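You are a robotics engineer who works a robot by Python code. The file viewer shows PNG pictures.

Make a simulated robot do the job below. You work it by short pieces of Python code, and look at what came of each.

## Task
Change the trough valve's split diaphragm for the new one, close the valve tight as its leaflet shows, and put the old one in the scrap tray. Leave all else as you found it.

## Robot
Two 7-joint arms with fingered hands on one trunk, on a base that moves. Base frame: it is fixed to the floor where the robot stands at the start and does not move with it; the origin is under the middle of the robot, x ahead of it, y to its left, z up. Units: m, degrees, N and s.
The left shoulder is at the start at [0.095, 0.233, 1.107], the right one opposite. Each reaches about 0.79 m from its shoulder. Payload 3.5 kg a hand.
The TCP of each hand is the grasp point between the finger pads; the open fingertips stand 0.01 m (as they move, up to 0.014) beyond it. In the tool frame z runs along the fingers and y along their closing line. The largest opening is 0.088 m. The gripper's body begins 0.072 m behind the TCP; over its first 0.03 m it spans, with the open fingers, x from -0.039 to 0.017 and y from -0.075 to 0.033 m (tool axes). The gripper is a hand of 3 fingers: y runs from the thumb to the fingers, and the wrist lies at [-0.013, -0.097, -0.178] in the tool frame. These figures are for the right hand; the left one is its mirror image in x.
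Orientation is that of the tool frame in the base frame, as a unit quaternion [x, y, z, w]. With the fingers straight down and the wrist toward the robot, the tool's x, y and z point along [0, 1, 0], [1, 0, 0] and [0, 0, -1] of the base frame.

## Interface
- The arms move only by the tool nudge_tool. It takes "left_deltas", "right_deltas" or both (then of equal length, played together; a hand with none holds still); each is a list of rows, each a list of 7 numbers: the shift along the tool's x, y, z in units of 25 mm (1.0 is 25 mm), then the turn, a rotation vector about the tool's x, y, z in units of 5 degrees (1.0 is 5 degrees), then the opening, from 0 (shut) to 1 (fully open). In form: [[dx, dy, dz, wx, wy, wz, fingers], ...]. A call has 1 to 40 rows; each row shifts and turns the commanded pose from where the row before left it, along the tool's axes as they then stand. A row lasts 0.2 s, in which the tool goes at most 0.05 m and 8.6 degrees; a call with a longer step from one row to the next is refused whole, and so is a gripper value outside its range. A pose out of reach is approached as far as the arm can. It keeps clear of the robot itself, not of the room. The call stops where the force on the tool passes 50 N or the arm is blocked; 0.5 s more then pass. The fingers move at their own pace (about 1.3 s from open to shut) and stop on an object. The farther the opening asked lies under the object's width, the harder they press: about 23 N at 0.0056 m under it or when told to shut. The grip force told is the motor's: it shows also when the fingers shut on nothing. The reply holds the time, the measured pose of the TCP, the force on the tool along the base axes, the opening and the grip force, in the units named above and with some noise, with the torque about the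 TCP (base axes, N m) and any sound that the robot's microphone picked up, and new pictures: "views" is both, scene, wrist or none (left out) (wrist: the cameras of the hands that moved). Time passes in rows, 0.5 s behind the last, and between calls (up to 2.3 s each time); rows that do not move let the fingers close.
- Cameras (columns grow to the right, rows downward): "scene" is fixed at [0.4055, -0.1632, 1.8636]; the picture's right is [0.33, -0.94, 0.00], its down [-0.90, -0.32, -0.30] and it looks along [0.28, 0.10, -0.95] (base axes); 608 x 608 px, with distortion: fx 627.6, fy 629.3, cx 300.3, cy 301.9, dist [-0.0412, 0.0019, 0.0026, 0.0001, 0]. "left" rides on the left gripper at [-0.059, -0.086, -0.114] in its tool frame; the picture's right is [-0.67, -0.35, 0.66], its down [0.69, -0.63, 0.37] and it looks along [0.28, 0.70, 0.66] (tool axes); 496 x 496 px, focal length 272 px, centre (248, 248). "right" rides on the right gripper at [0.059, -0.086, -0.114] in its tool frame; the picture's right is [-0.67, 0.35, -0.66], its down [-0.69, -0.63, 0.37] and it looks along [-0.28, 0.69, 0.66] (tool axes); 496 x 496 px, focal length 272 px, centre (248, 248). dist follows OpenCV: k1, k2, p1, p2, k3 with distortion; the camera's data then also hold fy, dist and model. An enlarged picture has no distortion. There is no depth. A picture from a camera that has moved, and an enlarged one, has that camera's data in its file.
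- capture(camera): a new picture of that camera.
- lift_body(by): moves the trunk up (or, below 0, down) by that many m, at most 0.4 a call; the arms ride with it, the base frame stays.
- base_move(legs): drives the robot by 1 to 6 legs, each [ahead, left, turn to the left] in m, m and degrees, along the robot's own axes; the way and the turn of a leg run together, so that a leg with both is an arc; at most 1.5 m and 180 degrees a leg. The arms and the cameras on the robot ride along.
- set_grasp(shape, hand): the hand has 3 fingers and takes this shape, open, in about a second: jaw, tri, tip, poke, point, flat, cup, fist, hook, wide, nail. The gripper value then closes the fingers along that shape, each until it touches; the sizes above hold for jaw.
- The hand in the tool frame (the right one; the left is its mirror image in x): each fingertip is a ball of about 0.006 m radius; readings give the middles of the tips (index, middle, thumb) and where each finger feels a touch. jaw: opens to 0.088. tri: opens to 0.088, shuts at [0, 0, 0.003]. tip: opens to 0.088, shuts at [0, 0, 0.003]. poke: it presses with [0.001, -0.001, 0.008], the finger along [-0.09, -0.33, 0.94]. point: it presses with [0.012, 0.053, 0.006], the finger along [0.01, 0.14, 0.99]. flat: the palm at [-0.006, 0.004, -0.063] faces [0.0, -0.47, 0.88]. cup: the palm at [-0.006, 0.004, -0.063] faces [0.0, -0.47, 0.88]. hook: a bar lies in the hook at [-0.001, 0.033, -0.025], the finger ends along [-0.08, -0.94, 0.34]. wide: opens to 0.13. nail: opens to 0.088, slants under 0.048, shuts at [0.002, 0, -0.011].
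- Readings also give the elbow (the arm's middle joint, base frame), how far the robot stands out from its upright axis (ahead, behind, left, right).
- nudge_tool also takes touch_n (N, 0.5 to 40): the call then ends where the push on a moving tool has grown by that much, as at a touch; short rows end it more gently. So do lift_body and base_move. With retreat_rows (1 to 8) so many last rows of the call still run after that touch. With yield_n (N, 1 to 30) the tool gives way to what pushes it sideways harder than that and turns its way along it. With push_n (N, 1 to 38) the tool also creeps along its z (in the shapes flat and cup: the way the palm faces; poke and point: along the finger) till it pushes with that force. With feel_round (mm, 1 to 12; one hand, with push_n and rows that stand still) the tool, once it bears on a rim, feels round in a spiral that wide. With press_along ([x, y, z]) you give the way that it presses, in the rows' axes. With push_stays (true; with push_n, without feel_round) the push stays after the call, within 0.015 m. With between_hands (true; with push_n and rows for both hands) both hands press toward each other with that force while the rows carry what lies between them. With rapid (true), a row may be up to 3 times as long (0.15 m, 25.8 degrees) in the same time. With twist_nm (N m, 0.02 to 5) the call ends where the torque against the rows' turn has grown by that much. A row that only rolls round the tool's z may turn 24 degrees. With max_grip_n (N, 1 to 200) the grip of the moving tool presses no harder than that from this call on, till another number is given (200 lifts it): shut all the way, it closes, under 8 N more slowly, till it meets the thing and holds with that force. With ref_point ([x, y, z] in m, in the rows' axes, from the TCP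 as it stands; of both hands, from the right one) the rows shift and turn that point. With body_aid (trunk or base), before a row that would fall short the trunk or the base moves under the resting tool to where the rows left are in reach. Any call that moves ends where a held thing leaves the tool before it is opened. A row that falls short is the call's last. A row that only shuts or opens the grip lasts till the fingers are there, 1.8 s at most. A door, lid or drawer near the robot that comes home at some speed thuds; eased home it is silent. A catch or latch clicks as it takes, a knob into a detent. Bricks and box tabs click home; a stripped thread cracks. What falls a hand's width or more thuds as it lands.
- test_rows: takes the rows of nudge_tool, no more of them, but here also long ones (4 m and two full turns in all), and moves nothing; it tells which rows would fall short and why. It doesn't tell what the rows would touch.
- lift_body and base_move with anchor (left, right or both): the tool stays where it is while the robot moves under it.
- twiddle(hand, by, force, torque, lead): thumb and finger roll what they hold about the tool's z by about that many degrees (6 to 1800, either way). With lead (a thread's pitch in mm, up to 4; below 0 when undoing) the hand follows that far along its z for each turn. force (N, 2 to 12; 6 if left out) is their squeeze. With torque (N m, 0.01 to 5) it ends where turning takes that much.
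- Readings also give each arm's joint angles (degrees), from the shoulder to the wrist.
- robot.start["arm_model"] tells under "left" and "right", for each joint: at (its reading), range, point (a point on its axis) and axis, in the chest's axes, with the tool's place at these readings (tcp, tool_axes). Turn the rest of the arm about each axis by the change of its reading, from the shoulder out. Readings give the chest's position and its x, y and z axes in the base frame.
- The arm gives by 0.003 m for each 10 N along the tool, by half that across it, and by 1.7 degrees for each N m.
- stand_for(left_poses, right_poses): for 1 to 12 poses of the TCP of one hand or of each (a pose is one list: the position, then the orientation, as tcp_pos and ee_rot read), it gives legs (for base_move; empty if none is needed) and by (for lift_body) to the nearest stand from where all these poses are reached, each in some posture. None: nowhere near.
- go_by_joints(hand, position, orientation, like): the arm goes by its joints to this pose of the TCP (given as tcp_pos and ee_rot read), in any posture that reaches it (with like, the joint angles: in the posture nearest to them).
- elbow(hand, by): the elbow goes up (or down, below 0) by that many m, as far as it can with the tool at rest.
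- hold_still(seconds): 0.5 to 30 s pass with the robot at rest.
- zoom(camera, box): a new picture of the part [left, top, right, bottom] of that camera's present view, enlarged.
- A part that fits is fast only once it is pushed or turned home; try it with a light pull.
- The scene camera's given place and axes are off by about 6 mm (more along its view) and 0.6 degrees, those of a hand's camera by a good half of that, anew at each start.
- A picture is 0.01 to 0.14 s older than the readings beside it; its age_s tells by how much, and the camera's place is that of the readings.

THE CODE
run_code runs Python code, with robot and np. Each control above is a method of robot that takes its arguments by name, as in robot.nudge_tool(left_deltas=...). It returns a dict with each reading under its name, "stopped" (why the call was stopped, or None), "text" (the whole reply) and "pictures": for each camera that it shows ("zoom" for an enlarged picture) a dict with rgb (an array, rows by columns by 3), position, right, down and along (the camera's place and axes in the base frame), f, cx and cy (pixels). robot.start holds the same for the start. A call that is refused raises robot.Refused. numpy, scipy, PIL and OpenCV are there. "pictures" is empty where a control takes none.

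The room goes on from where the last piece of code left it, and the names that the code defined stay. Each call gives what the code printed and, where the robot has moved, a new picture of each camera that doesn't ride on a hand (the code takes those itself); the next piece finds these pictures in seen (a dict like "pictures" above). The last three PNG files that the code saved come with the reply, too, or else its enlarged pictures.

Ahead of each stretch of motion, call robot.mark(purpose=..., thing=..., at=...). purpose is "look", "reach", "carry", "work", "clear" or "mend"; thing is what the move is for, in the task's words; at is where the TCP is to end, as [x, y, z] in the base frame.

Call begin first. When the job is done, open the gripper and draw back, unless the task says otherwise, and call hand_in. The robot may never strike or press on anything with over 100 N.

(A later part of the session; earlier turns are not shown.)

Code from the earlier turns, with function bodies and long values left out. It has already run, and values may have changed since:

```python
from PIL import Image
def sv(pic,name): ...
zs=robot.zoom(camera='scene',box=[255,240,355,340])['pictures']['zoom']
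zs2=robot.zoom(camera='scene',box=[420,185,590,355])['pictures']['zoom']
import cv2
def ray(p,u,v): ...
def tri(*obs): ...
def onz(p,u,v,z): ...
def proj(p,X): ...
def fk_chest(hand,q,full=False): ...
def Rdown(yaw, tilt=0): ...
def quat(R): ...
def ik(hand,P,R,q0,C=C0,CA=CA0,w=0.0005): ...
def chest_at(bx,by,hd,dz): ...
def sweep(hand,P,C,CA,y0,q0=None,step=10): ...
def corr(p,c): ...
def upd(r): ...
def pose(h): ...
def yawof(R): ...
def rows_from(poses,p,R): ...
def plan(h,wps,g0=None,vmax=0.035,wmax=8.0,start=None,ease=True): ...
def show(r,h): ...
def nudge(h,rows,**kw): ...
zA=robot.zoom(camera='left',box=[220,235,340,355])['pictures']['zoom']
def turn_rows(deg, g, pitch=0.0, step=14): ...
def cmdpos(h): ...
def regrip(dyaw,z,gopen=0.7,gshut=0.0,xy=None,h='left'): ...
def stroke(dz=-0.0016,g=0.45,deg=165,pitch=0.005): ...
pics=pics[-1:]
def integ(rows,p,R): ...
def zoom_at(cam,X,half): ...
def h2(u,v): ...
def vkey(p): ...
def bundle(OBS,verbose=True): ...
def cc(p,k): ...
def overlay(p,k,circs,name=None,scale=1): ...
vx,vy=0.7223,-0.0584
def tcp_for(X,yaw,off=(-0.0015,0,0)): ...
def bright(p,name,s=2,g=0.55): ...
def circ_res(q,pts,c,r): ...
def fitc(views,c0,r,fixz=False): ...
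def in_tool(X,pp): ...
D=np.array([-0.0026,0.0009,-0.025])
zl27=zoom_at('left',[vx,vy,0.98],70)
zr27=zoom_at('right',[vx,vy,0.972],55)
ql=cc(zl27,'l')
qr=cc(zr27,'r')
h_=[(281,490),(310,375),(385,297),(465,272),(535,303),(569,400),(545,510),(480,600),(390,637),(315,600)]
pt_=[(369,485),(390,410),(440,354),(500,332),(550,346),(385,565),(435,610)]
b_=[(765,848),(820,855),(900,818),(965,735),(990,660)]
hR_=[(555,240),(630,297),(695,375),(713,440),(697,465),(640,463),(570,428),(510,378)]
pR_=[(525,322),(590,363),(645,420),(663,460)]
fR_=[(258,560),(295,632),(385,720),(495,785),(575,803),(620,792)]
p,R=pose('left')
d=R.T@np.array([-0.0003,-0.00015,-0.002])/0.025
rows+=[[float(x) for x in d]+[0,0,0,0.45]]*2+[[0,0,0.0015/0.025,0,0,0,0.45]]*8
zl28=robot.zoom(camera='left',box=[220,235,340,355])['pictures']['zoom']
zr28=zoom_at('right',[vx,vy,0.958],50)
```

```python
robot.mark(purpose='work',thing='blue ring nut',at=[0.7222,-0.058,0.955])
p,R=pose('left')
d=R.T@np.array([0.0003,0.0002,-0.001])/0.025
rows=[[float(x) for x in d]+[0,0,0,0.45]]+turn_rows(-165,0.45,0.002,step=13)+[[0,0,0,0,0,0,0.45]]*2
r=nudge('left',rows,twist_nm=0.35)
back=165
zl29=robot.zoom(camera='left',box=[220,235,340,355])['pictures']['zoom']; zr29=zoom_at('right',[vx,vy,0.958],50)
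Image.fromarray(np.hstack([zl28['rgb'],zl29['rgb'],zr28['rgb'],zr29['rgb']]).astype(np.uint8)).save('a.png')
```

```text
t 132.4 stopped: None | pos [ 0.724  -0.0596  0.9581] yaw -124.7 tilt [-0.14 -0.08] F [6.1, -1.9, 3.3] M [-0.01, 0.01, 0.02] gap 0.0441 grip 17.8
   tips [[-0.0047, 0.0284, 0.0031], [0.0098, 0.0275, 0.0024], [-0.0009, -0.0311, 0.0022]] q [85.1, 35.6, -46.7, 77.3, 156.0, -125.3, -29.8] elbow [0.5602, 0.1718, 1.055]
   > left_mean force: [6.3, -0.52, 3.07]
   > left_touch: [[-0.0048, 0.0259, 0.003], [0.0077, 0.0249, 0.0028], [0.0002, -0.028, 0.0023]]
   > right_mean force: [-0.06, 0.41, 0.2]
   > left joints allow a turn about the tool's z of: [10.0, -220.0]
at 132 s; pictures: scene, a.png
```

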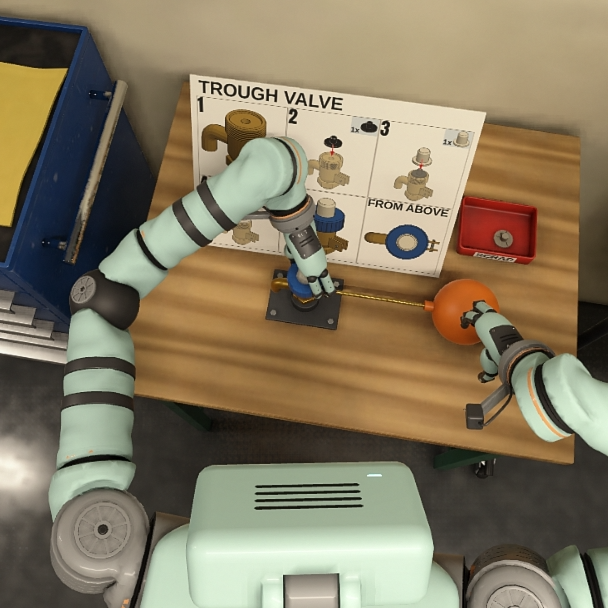

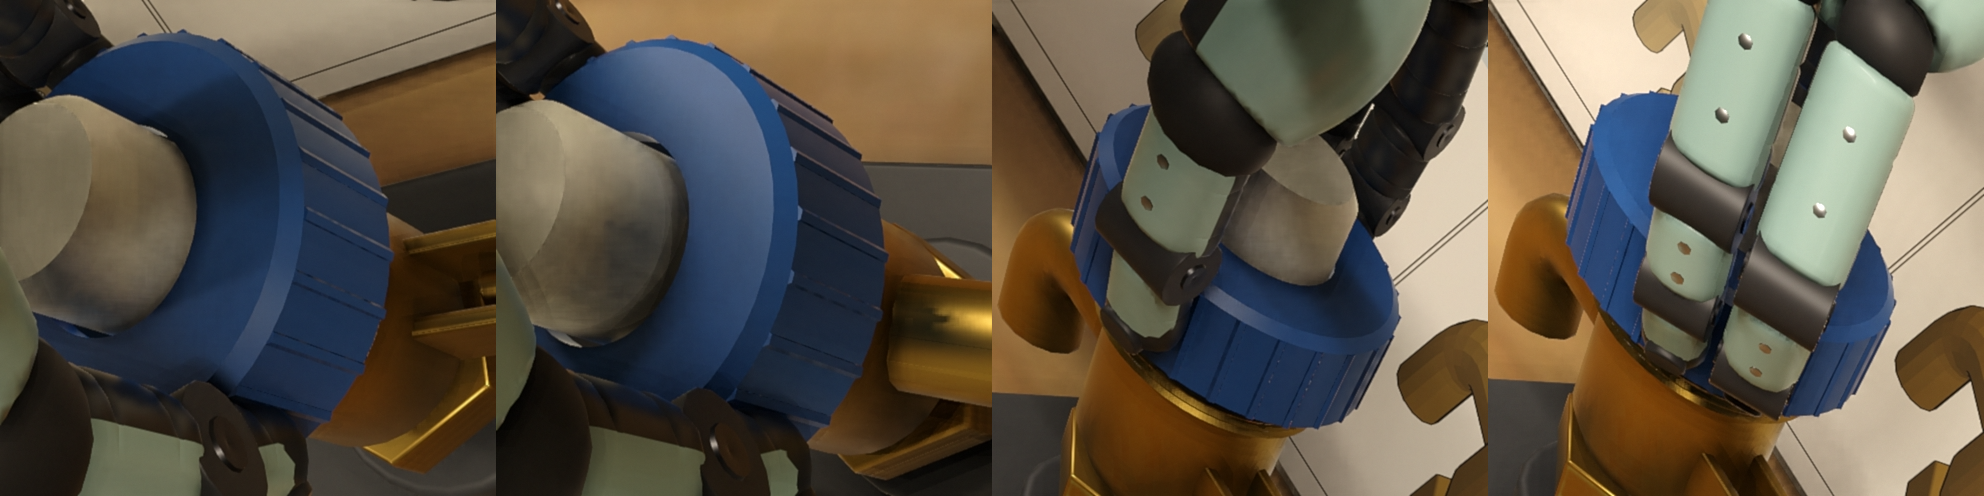

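```python
def stroke_in(dz=0.0008,g=0.45,deg=165,pitch=0.0033,step=16):
    tr=turn_rows(deg,0.7,0,step=21)
    for t in tr: t[2]=-dz/len(tr)/0.025
    return [[0,0,0,0,0,0,0.7]]+tr+[[0,0,0,0,0,0,g]]+turn_rows(-deg,g,pitch,step=step)+[[0,0,0,0,0,0,g]]*2
RB=[66,12,166,112]
ps_=[robot.zoom(camera='right',box=RB)['pictures']['zoom']]
for k in range(2):
    r=nudge('left',stroke_in(),twist_nm=0.35)
    ps_.append(robot.zoom(camera='right',box=RB)['pictures']['zoom'])
    if r['stopped']: break
    back+=165
print(back)
Image.fromarray(np.hstack([p['rgb'] for p in ps_]).astype(np.uint8)).save('a.png')
```

```text
t 140.1 stopped: None | pos [ 0.723  -0.0578  0.9579] yaw -125.2 tilt [-0.1  -0.33] F [2.0, 3.1, 0.5] M [0.02, -0.02, 0.07] gap 0.0444 grip 19.8
   tips [[-0.0054, 0.03, 0.0023], [0.0094, 0.0296, 0.003], [-0.0009, -0.0311, 0.0022]] q [85.2, 36.0, -47.4, 77.3, 156.1, -124.7, -31.0] elbow [0.5591, 0.175, 1.0594]
   > left_mean force: [2.27, 3.13, 1.09]
   > left_touch: [[-0.0038, 0.0267, 0.0034], [0.0076, 0.0259, 0.0023], [0.0011, -0.0285, 0.0023]]
   > right_mean force: [-0.41, 0.48, 0.17]
   > left joints allow a turn about the tool's z of: [10.0, -220.0]
t 146.9 stopped: None | pos [ 0.7234 -0.0595  0.9566] yaw -125.0 tilt [-0.36 -0.37] F [7.0, -0.5, 1.2] M [0.01, -0.05, 0.03] gap 0.0436 grip 16.8
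   tips [[-0.005, 0.0293, 0.0035], [0.01, 0.0285, 0.0033], [0.0002, -0.0312, 0.0026]] q [85.8, 36.4, -48.3, 77.4, 156.4, -123.6, -31.6] elbow [0.5642, 0.1745, 1.0605]
   > left_mean force: [6.82, -0.2, 1.62]
   > left_touch: [[-0.0037, 0.0259, 0.0027], [0.0086, 0.0248, 0.0027], [0.0002, -0.0284, 0.0028]]
   > right_mean force: [-0.33, 0.05, 0.15]
   > left joints allow a turn about the tool's z of: [10.0, -220.0]
495
at 147 s; pictures: scene, a.png
```

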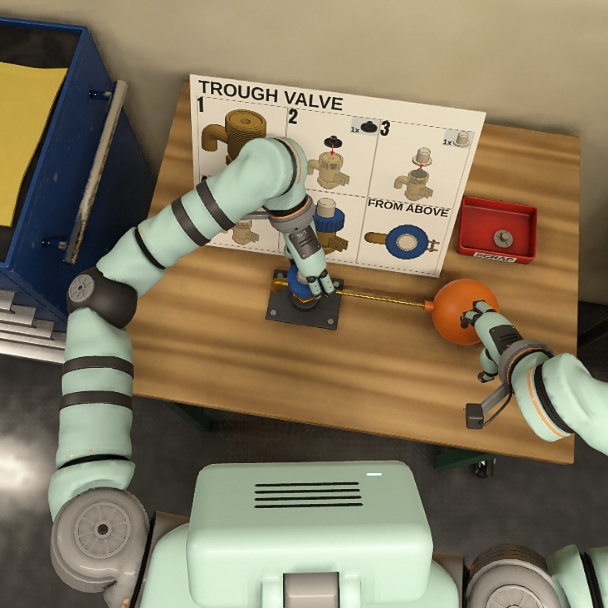

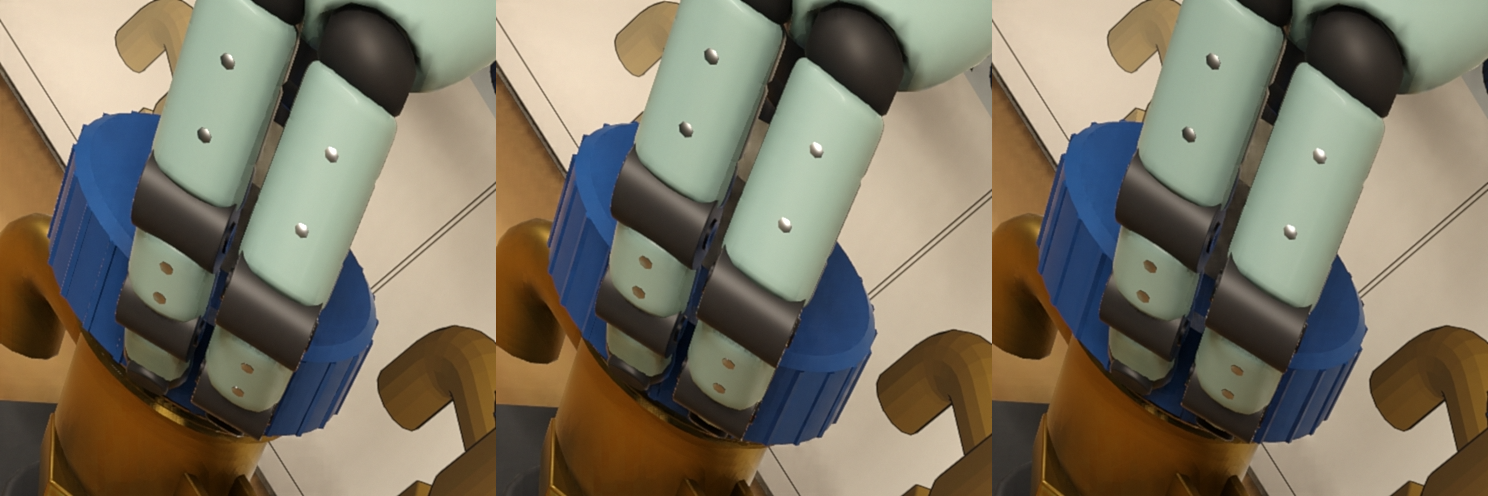

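```python
ps_=ps_[-1:]
for k in range(3):
    rows=stroke_in()
    if k==0:
        d=pose('left')[1].T@np.array([0.0005,0.0001,0])/0.025; rows[1][0]=float(d[0]); rows[1][1]=float(d[1])
    r=nudge('left',rows,twist_nm=0.3)
    ps_.append(robot.zoom(camera='right',box=RB)['pictures']['zoom'])
    if r['stopped']: break
    back+=165
print(back)
Image.fromarray(np.hstack([p['rgb'] for p in ps_]).astype(np.uint8)).save('a.png')
zl30=robot.zoom(camera='left',box=[220,235,340,355])['pictures']['zoom']
Image.fromarray(np.hstack([zA['rgb'],zl29['rgb'],zl30['rgb']]).astype(np.uint8)).save('b.png')
```

```text
t 154.5 stopped: None | pos [ 0.7229 -0.0574  0.9578] yaw -125.2 tilt [ 0.11 -0.03] F [2.0, 2.1, 1.3] M [-0.01, 0.03, 0.06] gap 0.0446 grip 20.5
   tips [[-0.0052, 0.0296, 0.0027], [0.0105, 0.0281, 0.0031], [0.0002, -0.031, 0.0014]] q [86.3, 37.0, -49.6, 77.6, 156.3, -122.5, -32.7] elbow [0.5566, 0.1763, 1.0626]
   > left_mean force: [1.1, 2.48, 1.05]
   > left_touch: [[-0.0036, 0.0266, 0.0036], [0.0082, 0.0257, 0.003], [-0.0001, -0.0279, 0.0019]]
   > right_mean force: [0.03, 0.16, -0.25]
   > left joints allow a turn about the tool's z of: [10.0, -220.0]
t 161.3 stopped: None | pos [ 0.7237 -0.0594  0.9561] yaw -125.4 tilt [-0.17 -0.55] F [3.9, 1.8, 0.5] M [0.0, -0.01, 0.08] gap 0.0442 grip 18.3
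   tips [[-0.0038, 0.0296, 0.0043], [0.0105, 0.0281, 0.0031], [0.001, -0.03, 0.0035]] q [86.4, 36.7, -50.0, 76.8, 156.8, -122.5, -33.5] elbow [0.5577, 0.174, 1.0647]
   > left_mean force: [3.39, 1.02, 1.01]
   > left_touch: [[-0.0035, 0.0271, 0.0036], [0.0079, 0.0258, 0.0032], [-0.0002, -0.0271, 0.0029]]
   > right_mean force: [0.24, -0.2, 0.06]
   > left joints allow a turn about the tool's z of: [10.0, -220.0]
t 168.1 stopped: None | pos [ 0.7231 -0.0578  0.9564] yaw -125.3 tilt [ 0.11 -0.4 ] F [-0.5, 1.2, 1.7] M [0.05, -0.01, 0.0] gap 0.0442 grip 18.7
   tips [[-0.005, 0.0299, 0.0028], [0.0083, 0.0292, 0.0032], [0.001, -0.03, 0.0035]] q [86.5, 37.1, -50.3, 77.3, 156.4, -121.8, -33.8] elbow [0.5609, 0.1763, 1.0651]
   > left_mean force: [1.63, 2.04, 0.55]
   > left_touch: [[-0.0034, 0.0275, 0.0029], [0.0084, 0.0259, 0.0023], [0.0018, -0.0287, 0.0016]]
   > right_mean force: [0.29, 0.1, 0.4]
   > left joints allow a turn about the tool's z of: [10.0, -220.0]
990
at 168 s; pictures: scene, a.png, b.png
```

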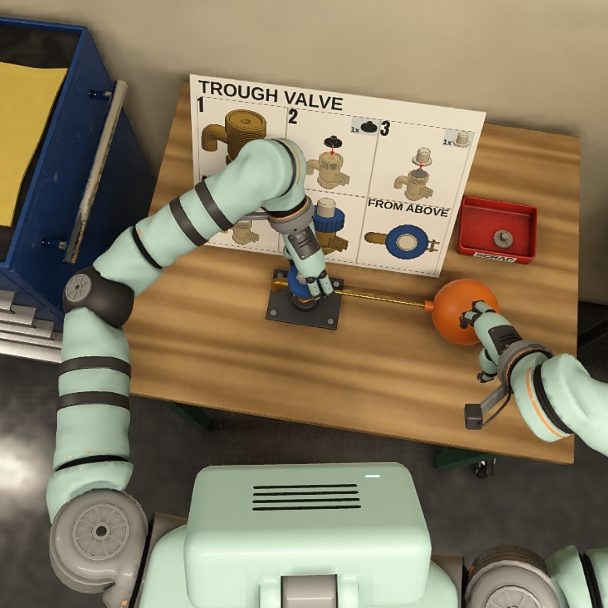

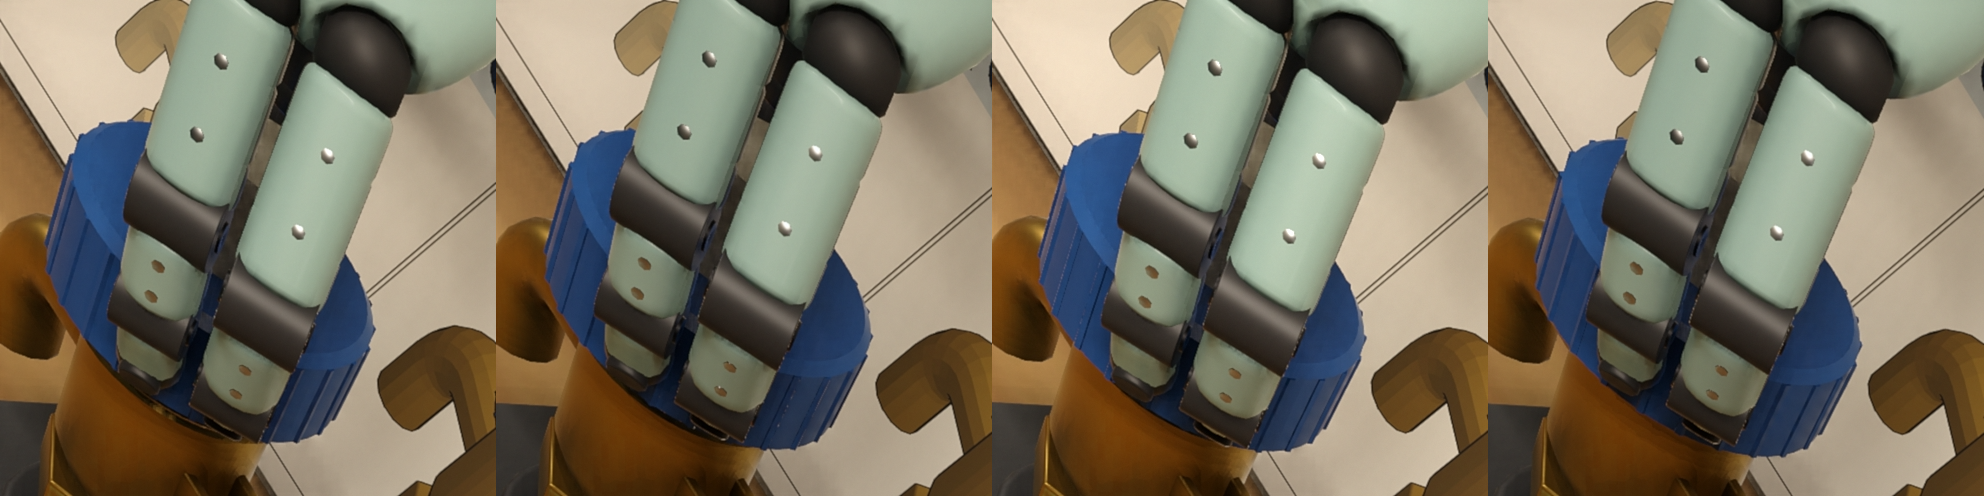

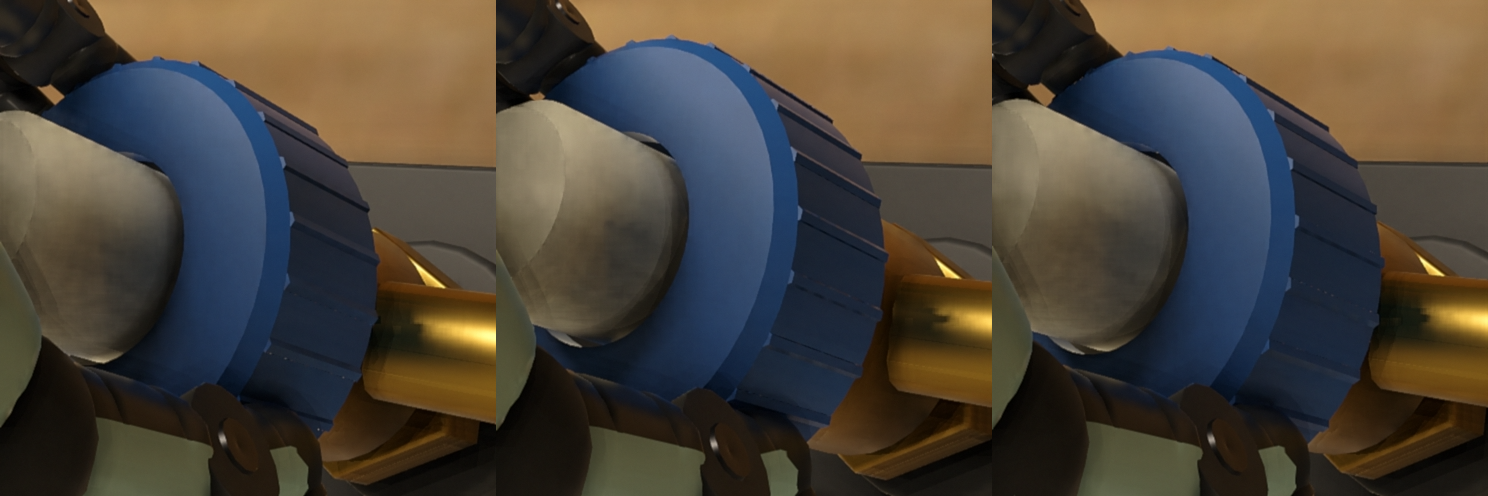

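```python
tr=turn_rows(165,0.7,0,step=21)
for t in tr: t[2]=-0.0002/len(tr)/0.025
steps=[7,14,14,14,14,14,12,10,8,8,7,7,6,6,6,6,6,6]
print(sum(steps))
rows=[[0,0,0,0,0,0,0.7]]+tr+[[0,0,0,0,0,0,0.0]]+[[0,0,0.0025*a/360/0.025,0,0,a/5,0.0] for a in steps]+[[0,0,0,0,0,0,0.0]]*2
r=nudge('left',rows,twist_nm=0.45)
zl31=robot.zoom(camera='left',box=[220,235,340,355])['pictures']['zoom']; zr31=robot.zoom(camera='right',box=RB)['pictures']['zoom']
Image.fromarray(np.hstack([zA['rgb'],zl31['rgb'],zr31['rgb']]).astype(np.uint8)).save('b.png')
```

```text
165
t 176.2 stopped: None | pos [ 0.7242 -0.0588  0.9542] yaw -124.8 tilt [-0.14 -0.08] F [3.3, 0.2, 0.9] M [0.03, -0.01, 0.1] gap 0.0425 grip 23.1
   tips [[-0.0044, 0.0295, 0.0026], [0.0094, 0.0284, 0.0035], [-0.0013, -0.0308, 0.0027]] q [86.8, 37.2, -50.7, 77.3, 156.5, -121.3, -33.7] elbow [0.5609, 0.1763, 1.0651]
   > left_mean force: [4.74, 0.13, 0.58]
   > left_touch: [[-0.0042, 0.0273, 0.0039], [0.0093, 0.0253, 0.0027], [-0.0014, -0.0272, 0.0028]]
   > right_mean force: [0.05, -0.54, 0.01]
   > left joints allow a turn about the tool's z of: [10.0, -220.0]
at 176 s; pictures: scene, b.png
```

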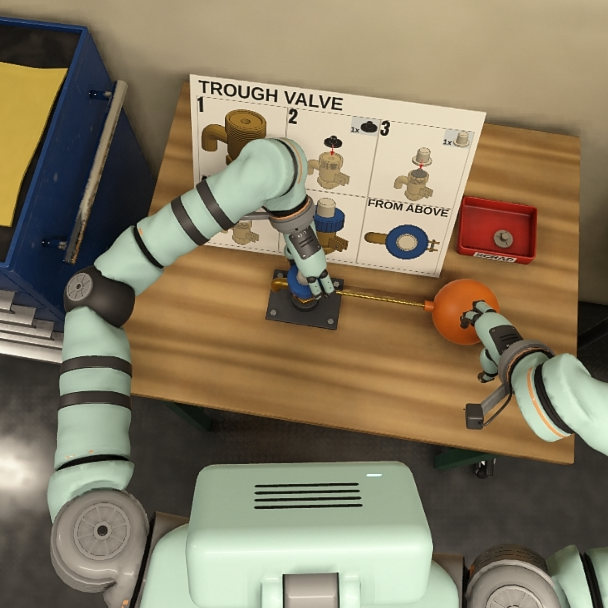

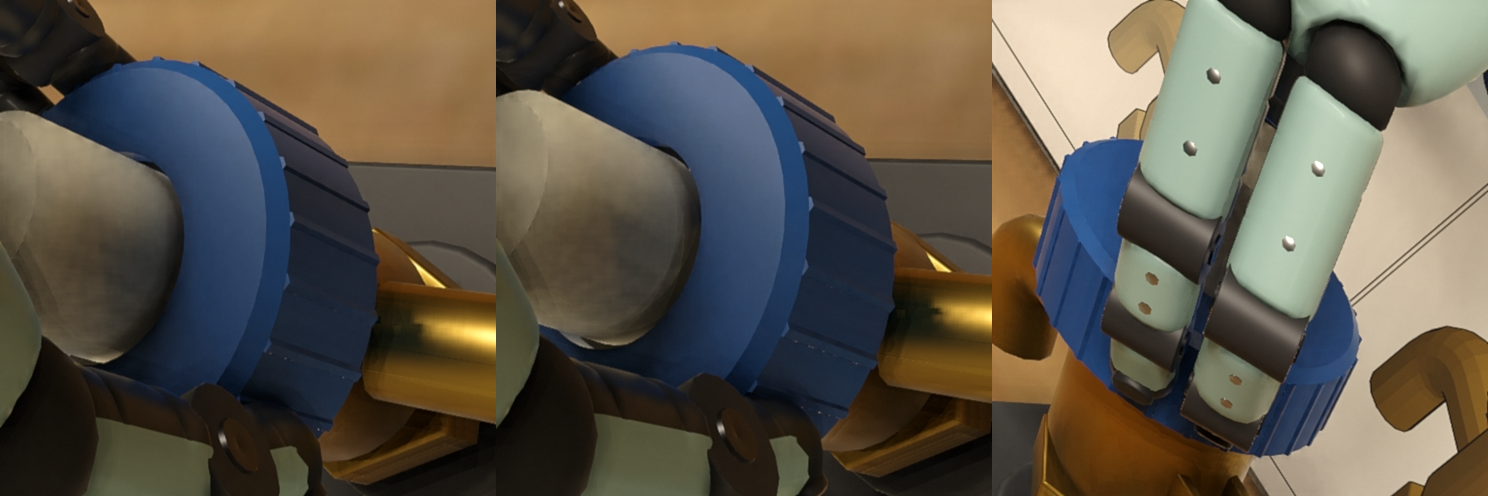

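```python
tr=turn_rows(80,0.7,0,step=21)
for t in tr: t[2]=-0.0005/len(tr)/0.025
rows=[[0,0,0,0,0,0,0.7]]+tr+[[0,0,0,0,0,0,0.0]]
r=nudge('left',rows)
y_start=yawof(pose('left')[1])
zl32=robot.zoom(camera='left',box=[220,235,340,355])['pictures']['zoom']
rows=[[0,0,0.0015*3/360/0.025,0,0,3/5,0.0]]*25
r=nudge('left',rows,twist_nm=0.5)
zl33=robot.zoom(camera='left',box=[220,235,340,355])['pictures']['zoom']; zr33=robot.zoom(camera='right',box=RB)['pictures']['zoom']
Image.fromarray(np.hstack([zl32['rgb'],zl33['rgb'],zr33['rgb']]).astype(np.uint8)).save('b.png')
```

```text
t 180.7 stopped: None | pos [ 0.7233 -0.0588  0.9559] yaw -45.2 tilt [-0.26  0.02] F [0.9, -0.8, -0.6] M [0.01, 0.03, 0.02] gap 0.0448 grip 23.4
   tips [[-0.0044, 0.0305, 0.0033], [0.0093, 0.0291, 0.0028], [-0.0013, -0.0308, 0.0027]] q [81.6, 54.6, -52.7, 113.4, 100.8, -79.3, 40.8] elbow [0.5069, 0.2525, 1.0735]
   > left_touch: [[-0.0041, 0.0263, 0.0027], [0.0091, 0.0264, 0.0022], [0.0006, -0.0272, 0.004]]
   > left joints allow a turn about the tool's z of: [90.0, -140.0]
t 185.1 stopped: stopped in row 12 (left hand): the torque grew by the amount asked; the commanded pose is now the measured one | pos [ 0.7229 -0.0589  0.9555] yaw -76.0 tilt [-0.2  -0.26] F [0.2, -1.6, 0.5] M [-0.02, -0.04, 0.47] gap 0.0431 grip 23.2
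   tips [[-0.0049, 0.0299, 0.0034], [0.01, 0.029, 0.0032], [-0.0013, -0.0311, 0.0021]] q [79.7, 49.7, -48.2, 100.9, 123.6, -86.0, 0.9] elbow [0.5158, 0.2401, 1.0581]
   > left_touch: [[-0.0032, 0.027, 0.0029], [0.0093, 0.0264, 0.003], [0.0008, -0.0275, 0.0027]]
   > left joints allow a turn about the tool's z of: [60.0, -170.0]
   > stopped in row 12 (left hand): the torque grew by the amount asked; the commanded pose is now the measured one
at 185 s; pictures: scene, b.png
```

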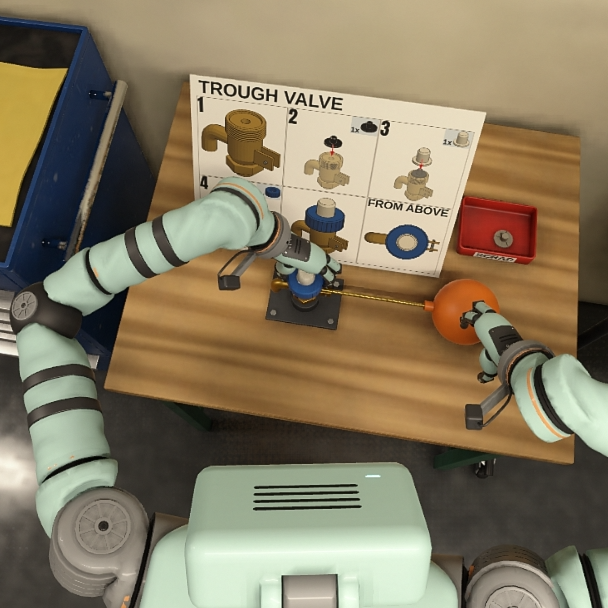

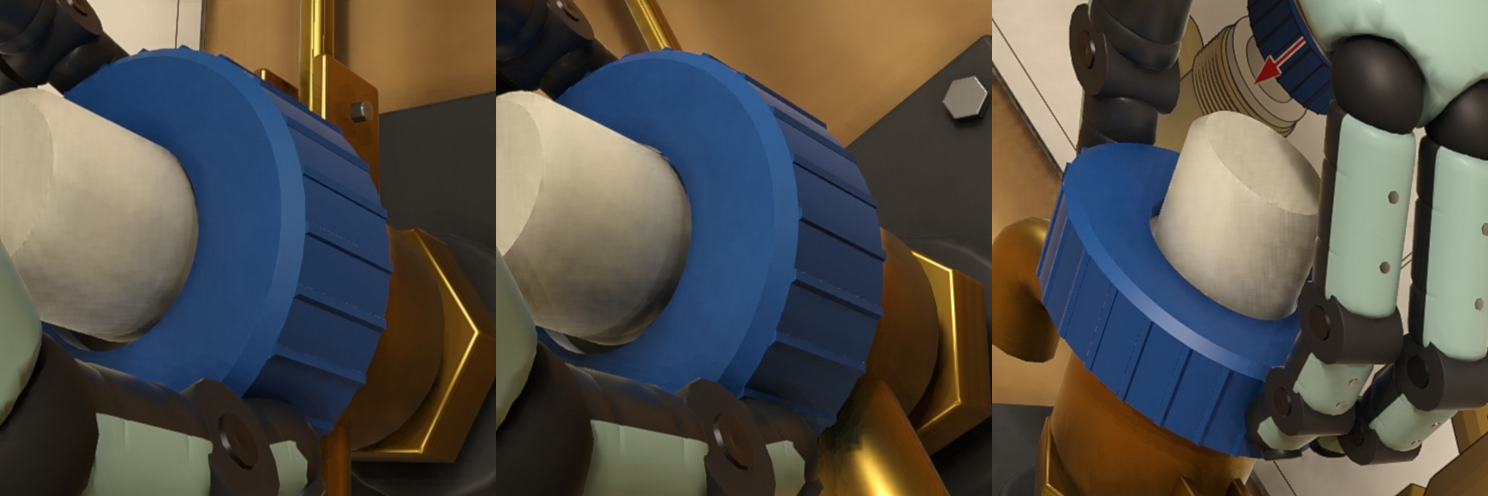

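```python
rows=[[0,0,0,0,0,1.5/5,0.0]]*6
r=nudge('left',rows,twist_nm=0.25)
zl34=robot.zoom(camera='left',box=[220,235,340,355])['pictures']['zoom']; zr34=robot.zoom(camera='right',box=RB)['pictures']['zoom']
Image.fromarray(np.hstack([zl33['rgb'],zl34['rgb']]).astype(np.uint8)).save('a.png')
Image.fromarray(np.hstack([cv2.resize(z_['rgb'][200:496,20:316].astype(np.uint8),None,fx=2.5,fy=2.5,interpolation=cv2.INTER_CUBIC) for z_ in (zr33,zr34)])).save('b.png')
```

```text
t 186.8 stopped: None | pos [ 0.7229 -0.0587  0.9556] yaw -84.4 tilt [0. 0.] F [-0.7, -1.5, 1.1] M [0.0, 0.0, 0.76] gap 0.043 grip 22.6
   tips [[-0.0054, 0.0277, 0.0042], [0.01, 0.029, 0.0032], [0.0, -0.0306, 0.0027]] q [80.2, 47.8, -47.8, 97.1, 129.5, -90.6, -7.2] elbow [0.5224, 0.2283, 1.0562]
   > left_touch: [[-0.0056, 0.0267, 0.0038], [0.0085, 0.0254, 0.0025], [-0.0005, -0.0275, 0.0023]]
   > left joints allow a turn about the tool's z of: [50.0, -180.0]
at 187 s; pictures: scene, a.png, b.png
```

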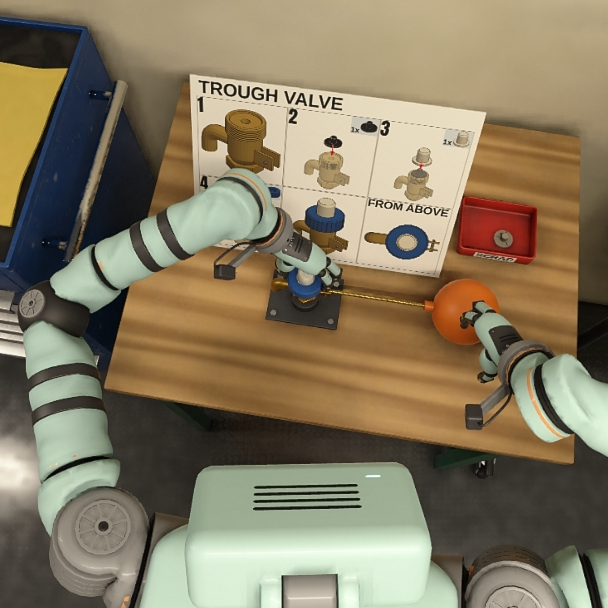

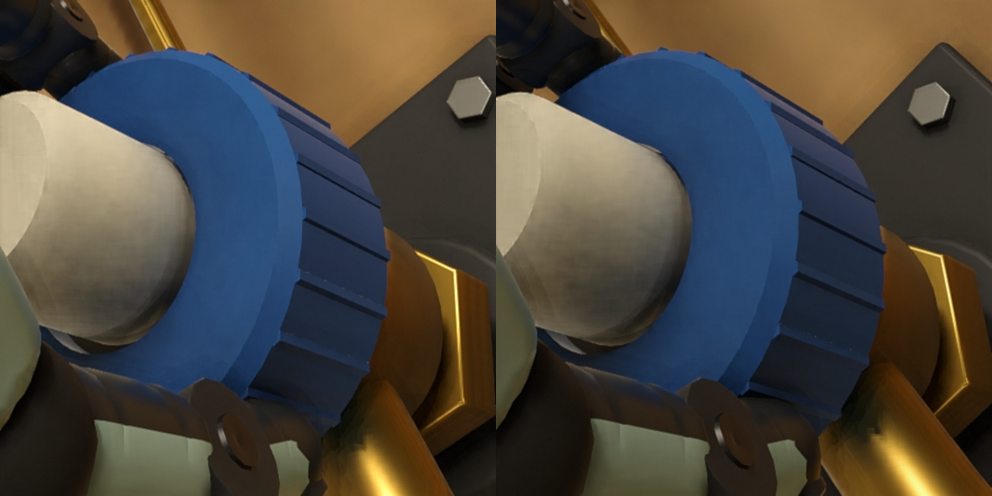

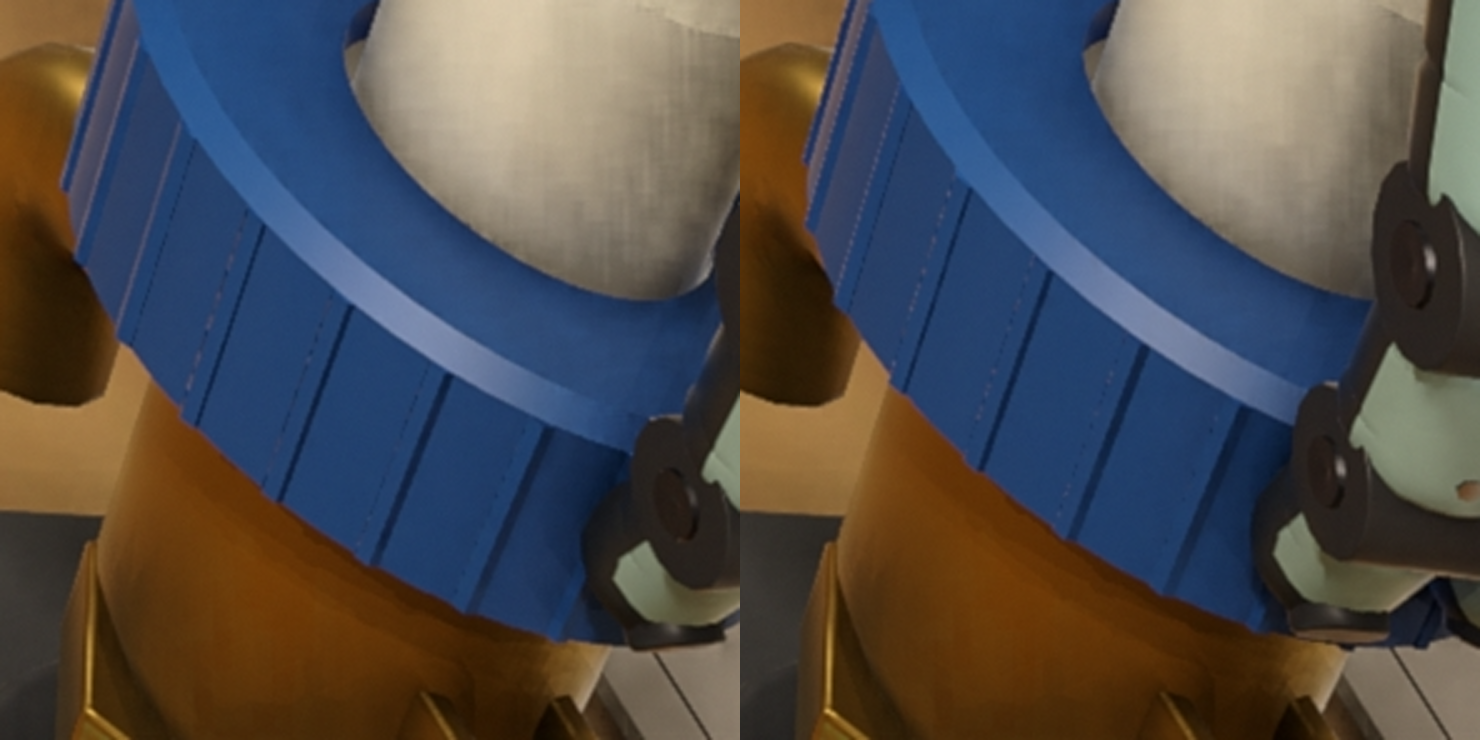

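```python
p,R=pose('left'); y=yawof(R)
END=[0.635,0.085,1.085]
robot.mark(purpose='clear',thing='trough valve',at=END)
pre=[[0,0,0,0,0,0,0.75]]
rowsL=pre+plan('left',[([p[0],p[1],0.985],y,0.8),([p[0]-0.003,p[1]+0.004,1.015],y+5,0.9),([0.68,0.02,1.065],-55,1),(END,-30,1)],g0=0.75,vmax=0.028)
rowsR=[[0,0,0,0,0,0,1.0]]*len(rowsL)
print(robot.test_rows(left_deltas=rowsL,right_deltas=rowsR)['text'])
r=upd(robot.nudge_tool(left_deltas=rowsL,right_deltas=rowsR)); show(r,'left'); show(r,'right')
zsE=robot.zoom(camera='scene',box=[255,240,355,340])['pictures']['zoom']
Image.fromarray(np.hstack([zs['rgb'],zsE['rgb']]).astype(np.uint8)).save('a.png')
zsE2=robot.zoom(camera='scene',box=[420,185,590,355])['pictures']['zoom']
Image.fromarray(np.hstack([zs2['rgb'],zsE2['rgb']]).astype(np.uint8)).save('b.png')
zlE=zoom_at('left',[vx,vy,0.95],55); zrE=zoom_at('right',[vx,vy,0.955],55)
Image.fromarray(np.hstack([zlE['rgb'],zrE['rgb']]).astype(np.uint8)).save('c.png')
```

```text
every row is in reach
left fingertips at the last pose, as now bent (base frame): [[0.661, 0.068, 1.08], [0.669, 0.08, 1.081], [0.612, 0.102, 1.081]]
right fingertips at the last pose, as now bent (base frame): [[0.704, -0.293, 1.039], [0.712, -0.305, 1.04], [0.643, -0.334, 1.04]]
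t 194.9 stopped: None | pos [0.6376 0.0879 1.0848] yaw -31.6 tilt [ 0.11 -0.2 ] F [1.0, -0.2, 0.0] M [-0.01, 0.02, -0.02] gap 0.085 grip 0.0
   tips [[-0.0061, 0.048, 0.0015], [0.0095, 0.05, 0.0022], [-0.0003, -0.0501, 0.0012]] q [86.0, 91.8, -41.9, 122.9, 130.3, -82.4, 38.5] elbow [0.3505, 0.3248, 1.1747]
   > left joints allow a turn about the tool's z of: [50.0, -130.0]
   > right joints allow a turn about the tool's z of: [0.0, -20.0]
t 194.9 stopped: None | pos [ 0.674  -0.3166  1.044 ] yaw 30.0 tilt [0.06 0.1 ] F [-0.7, 1.0, -0.3] M [0.02, 0.0, -0.03] gap 0.0802 grip 0.2
   tips [[0.0048, 0.049, 0.0026], [-0.009, 0.0492, 0.0037], [0.0003, -0.0498, 0.0012]] q [112.8, 97.2, -72.2, 144.2, -114.4, 80.7, -142.3] elbow [0.5387, -0.6582, 1.2127]
   > left joints allow a turn about the tool's z of: [50.0, -130.0]
   > right joints allow a turn about the tool's z of: [0.0, -20.0]
at 196 s; pictures: scene, a.png, b.png, c.png
```

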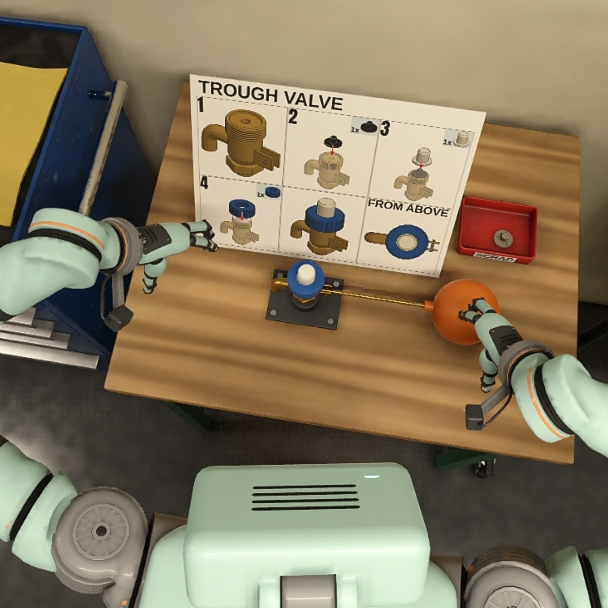

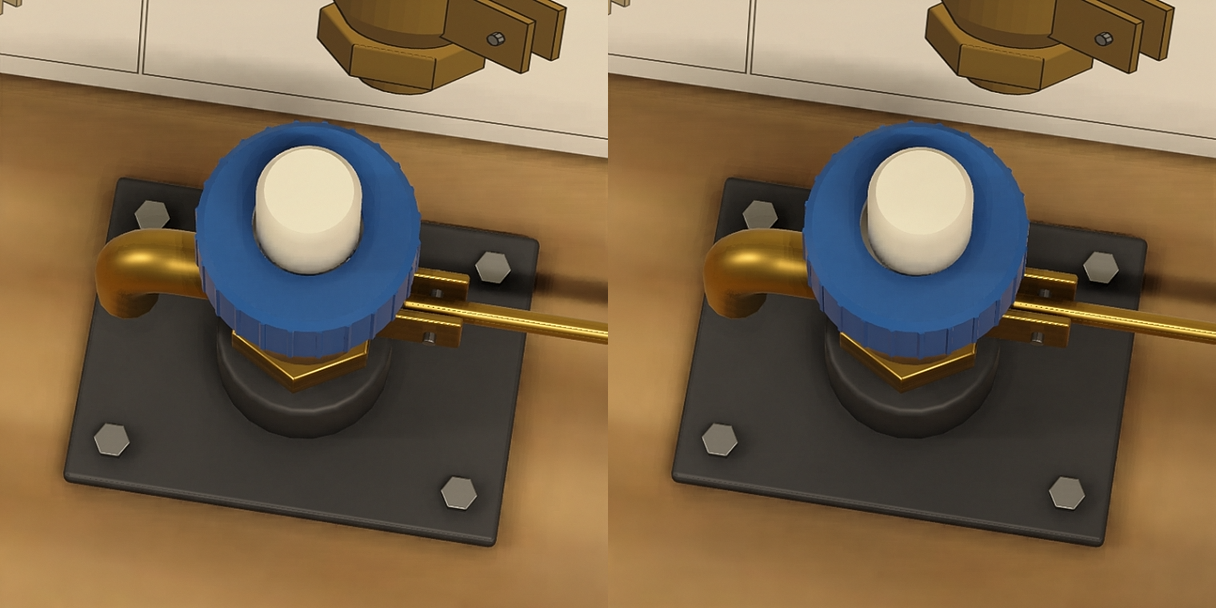

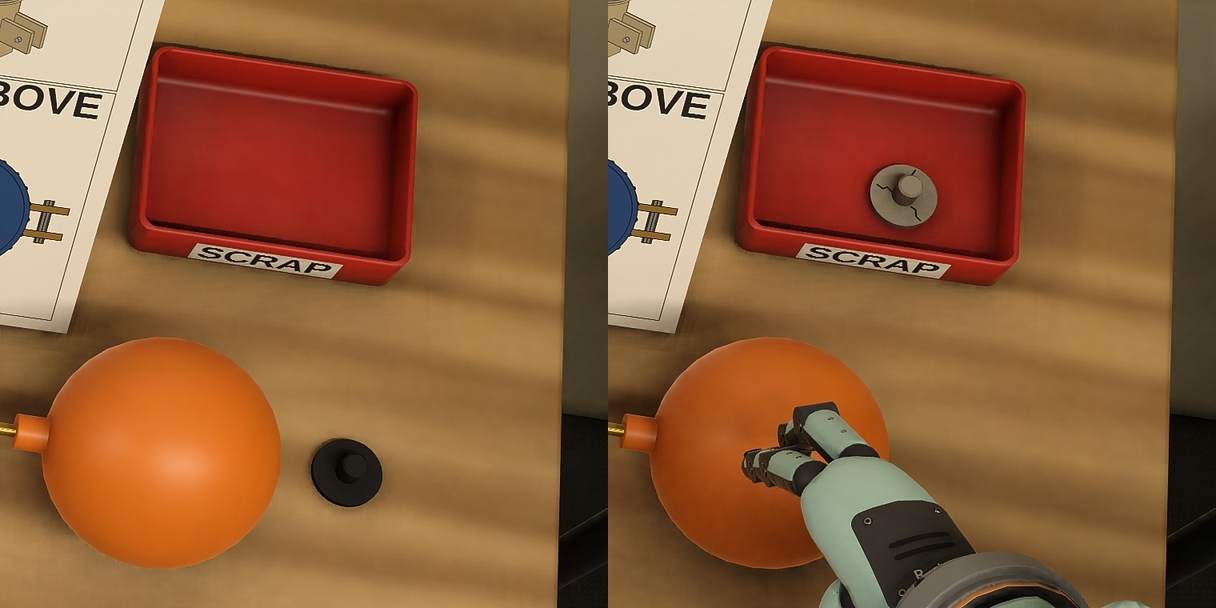

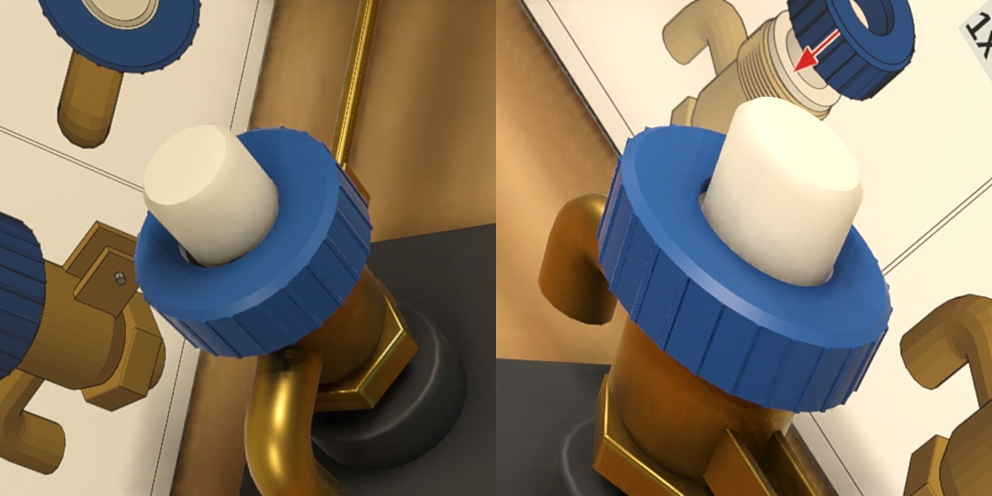

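Request:
hand_in()

```text
Handed in.
```

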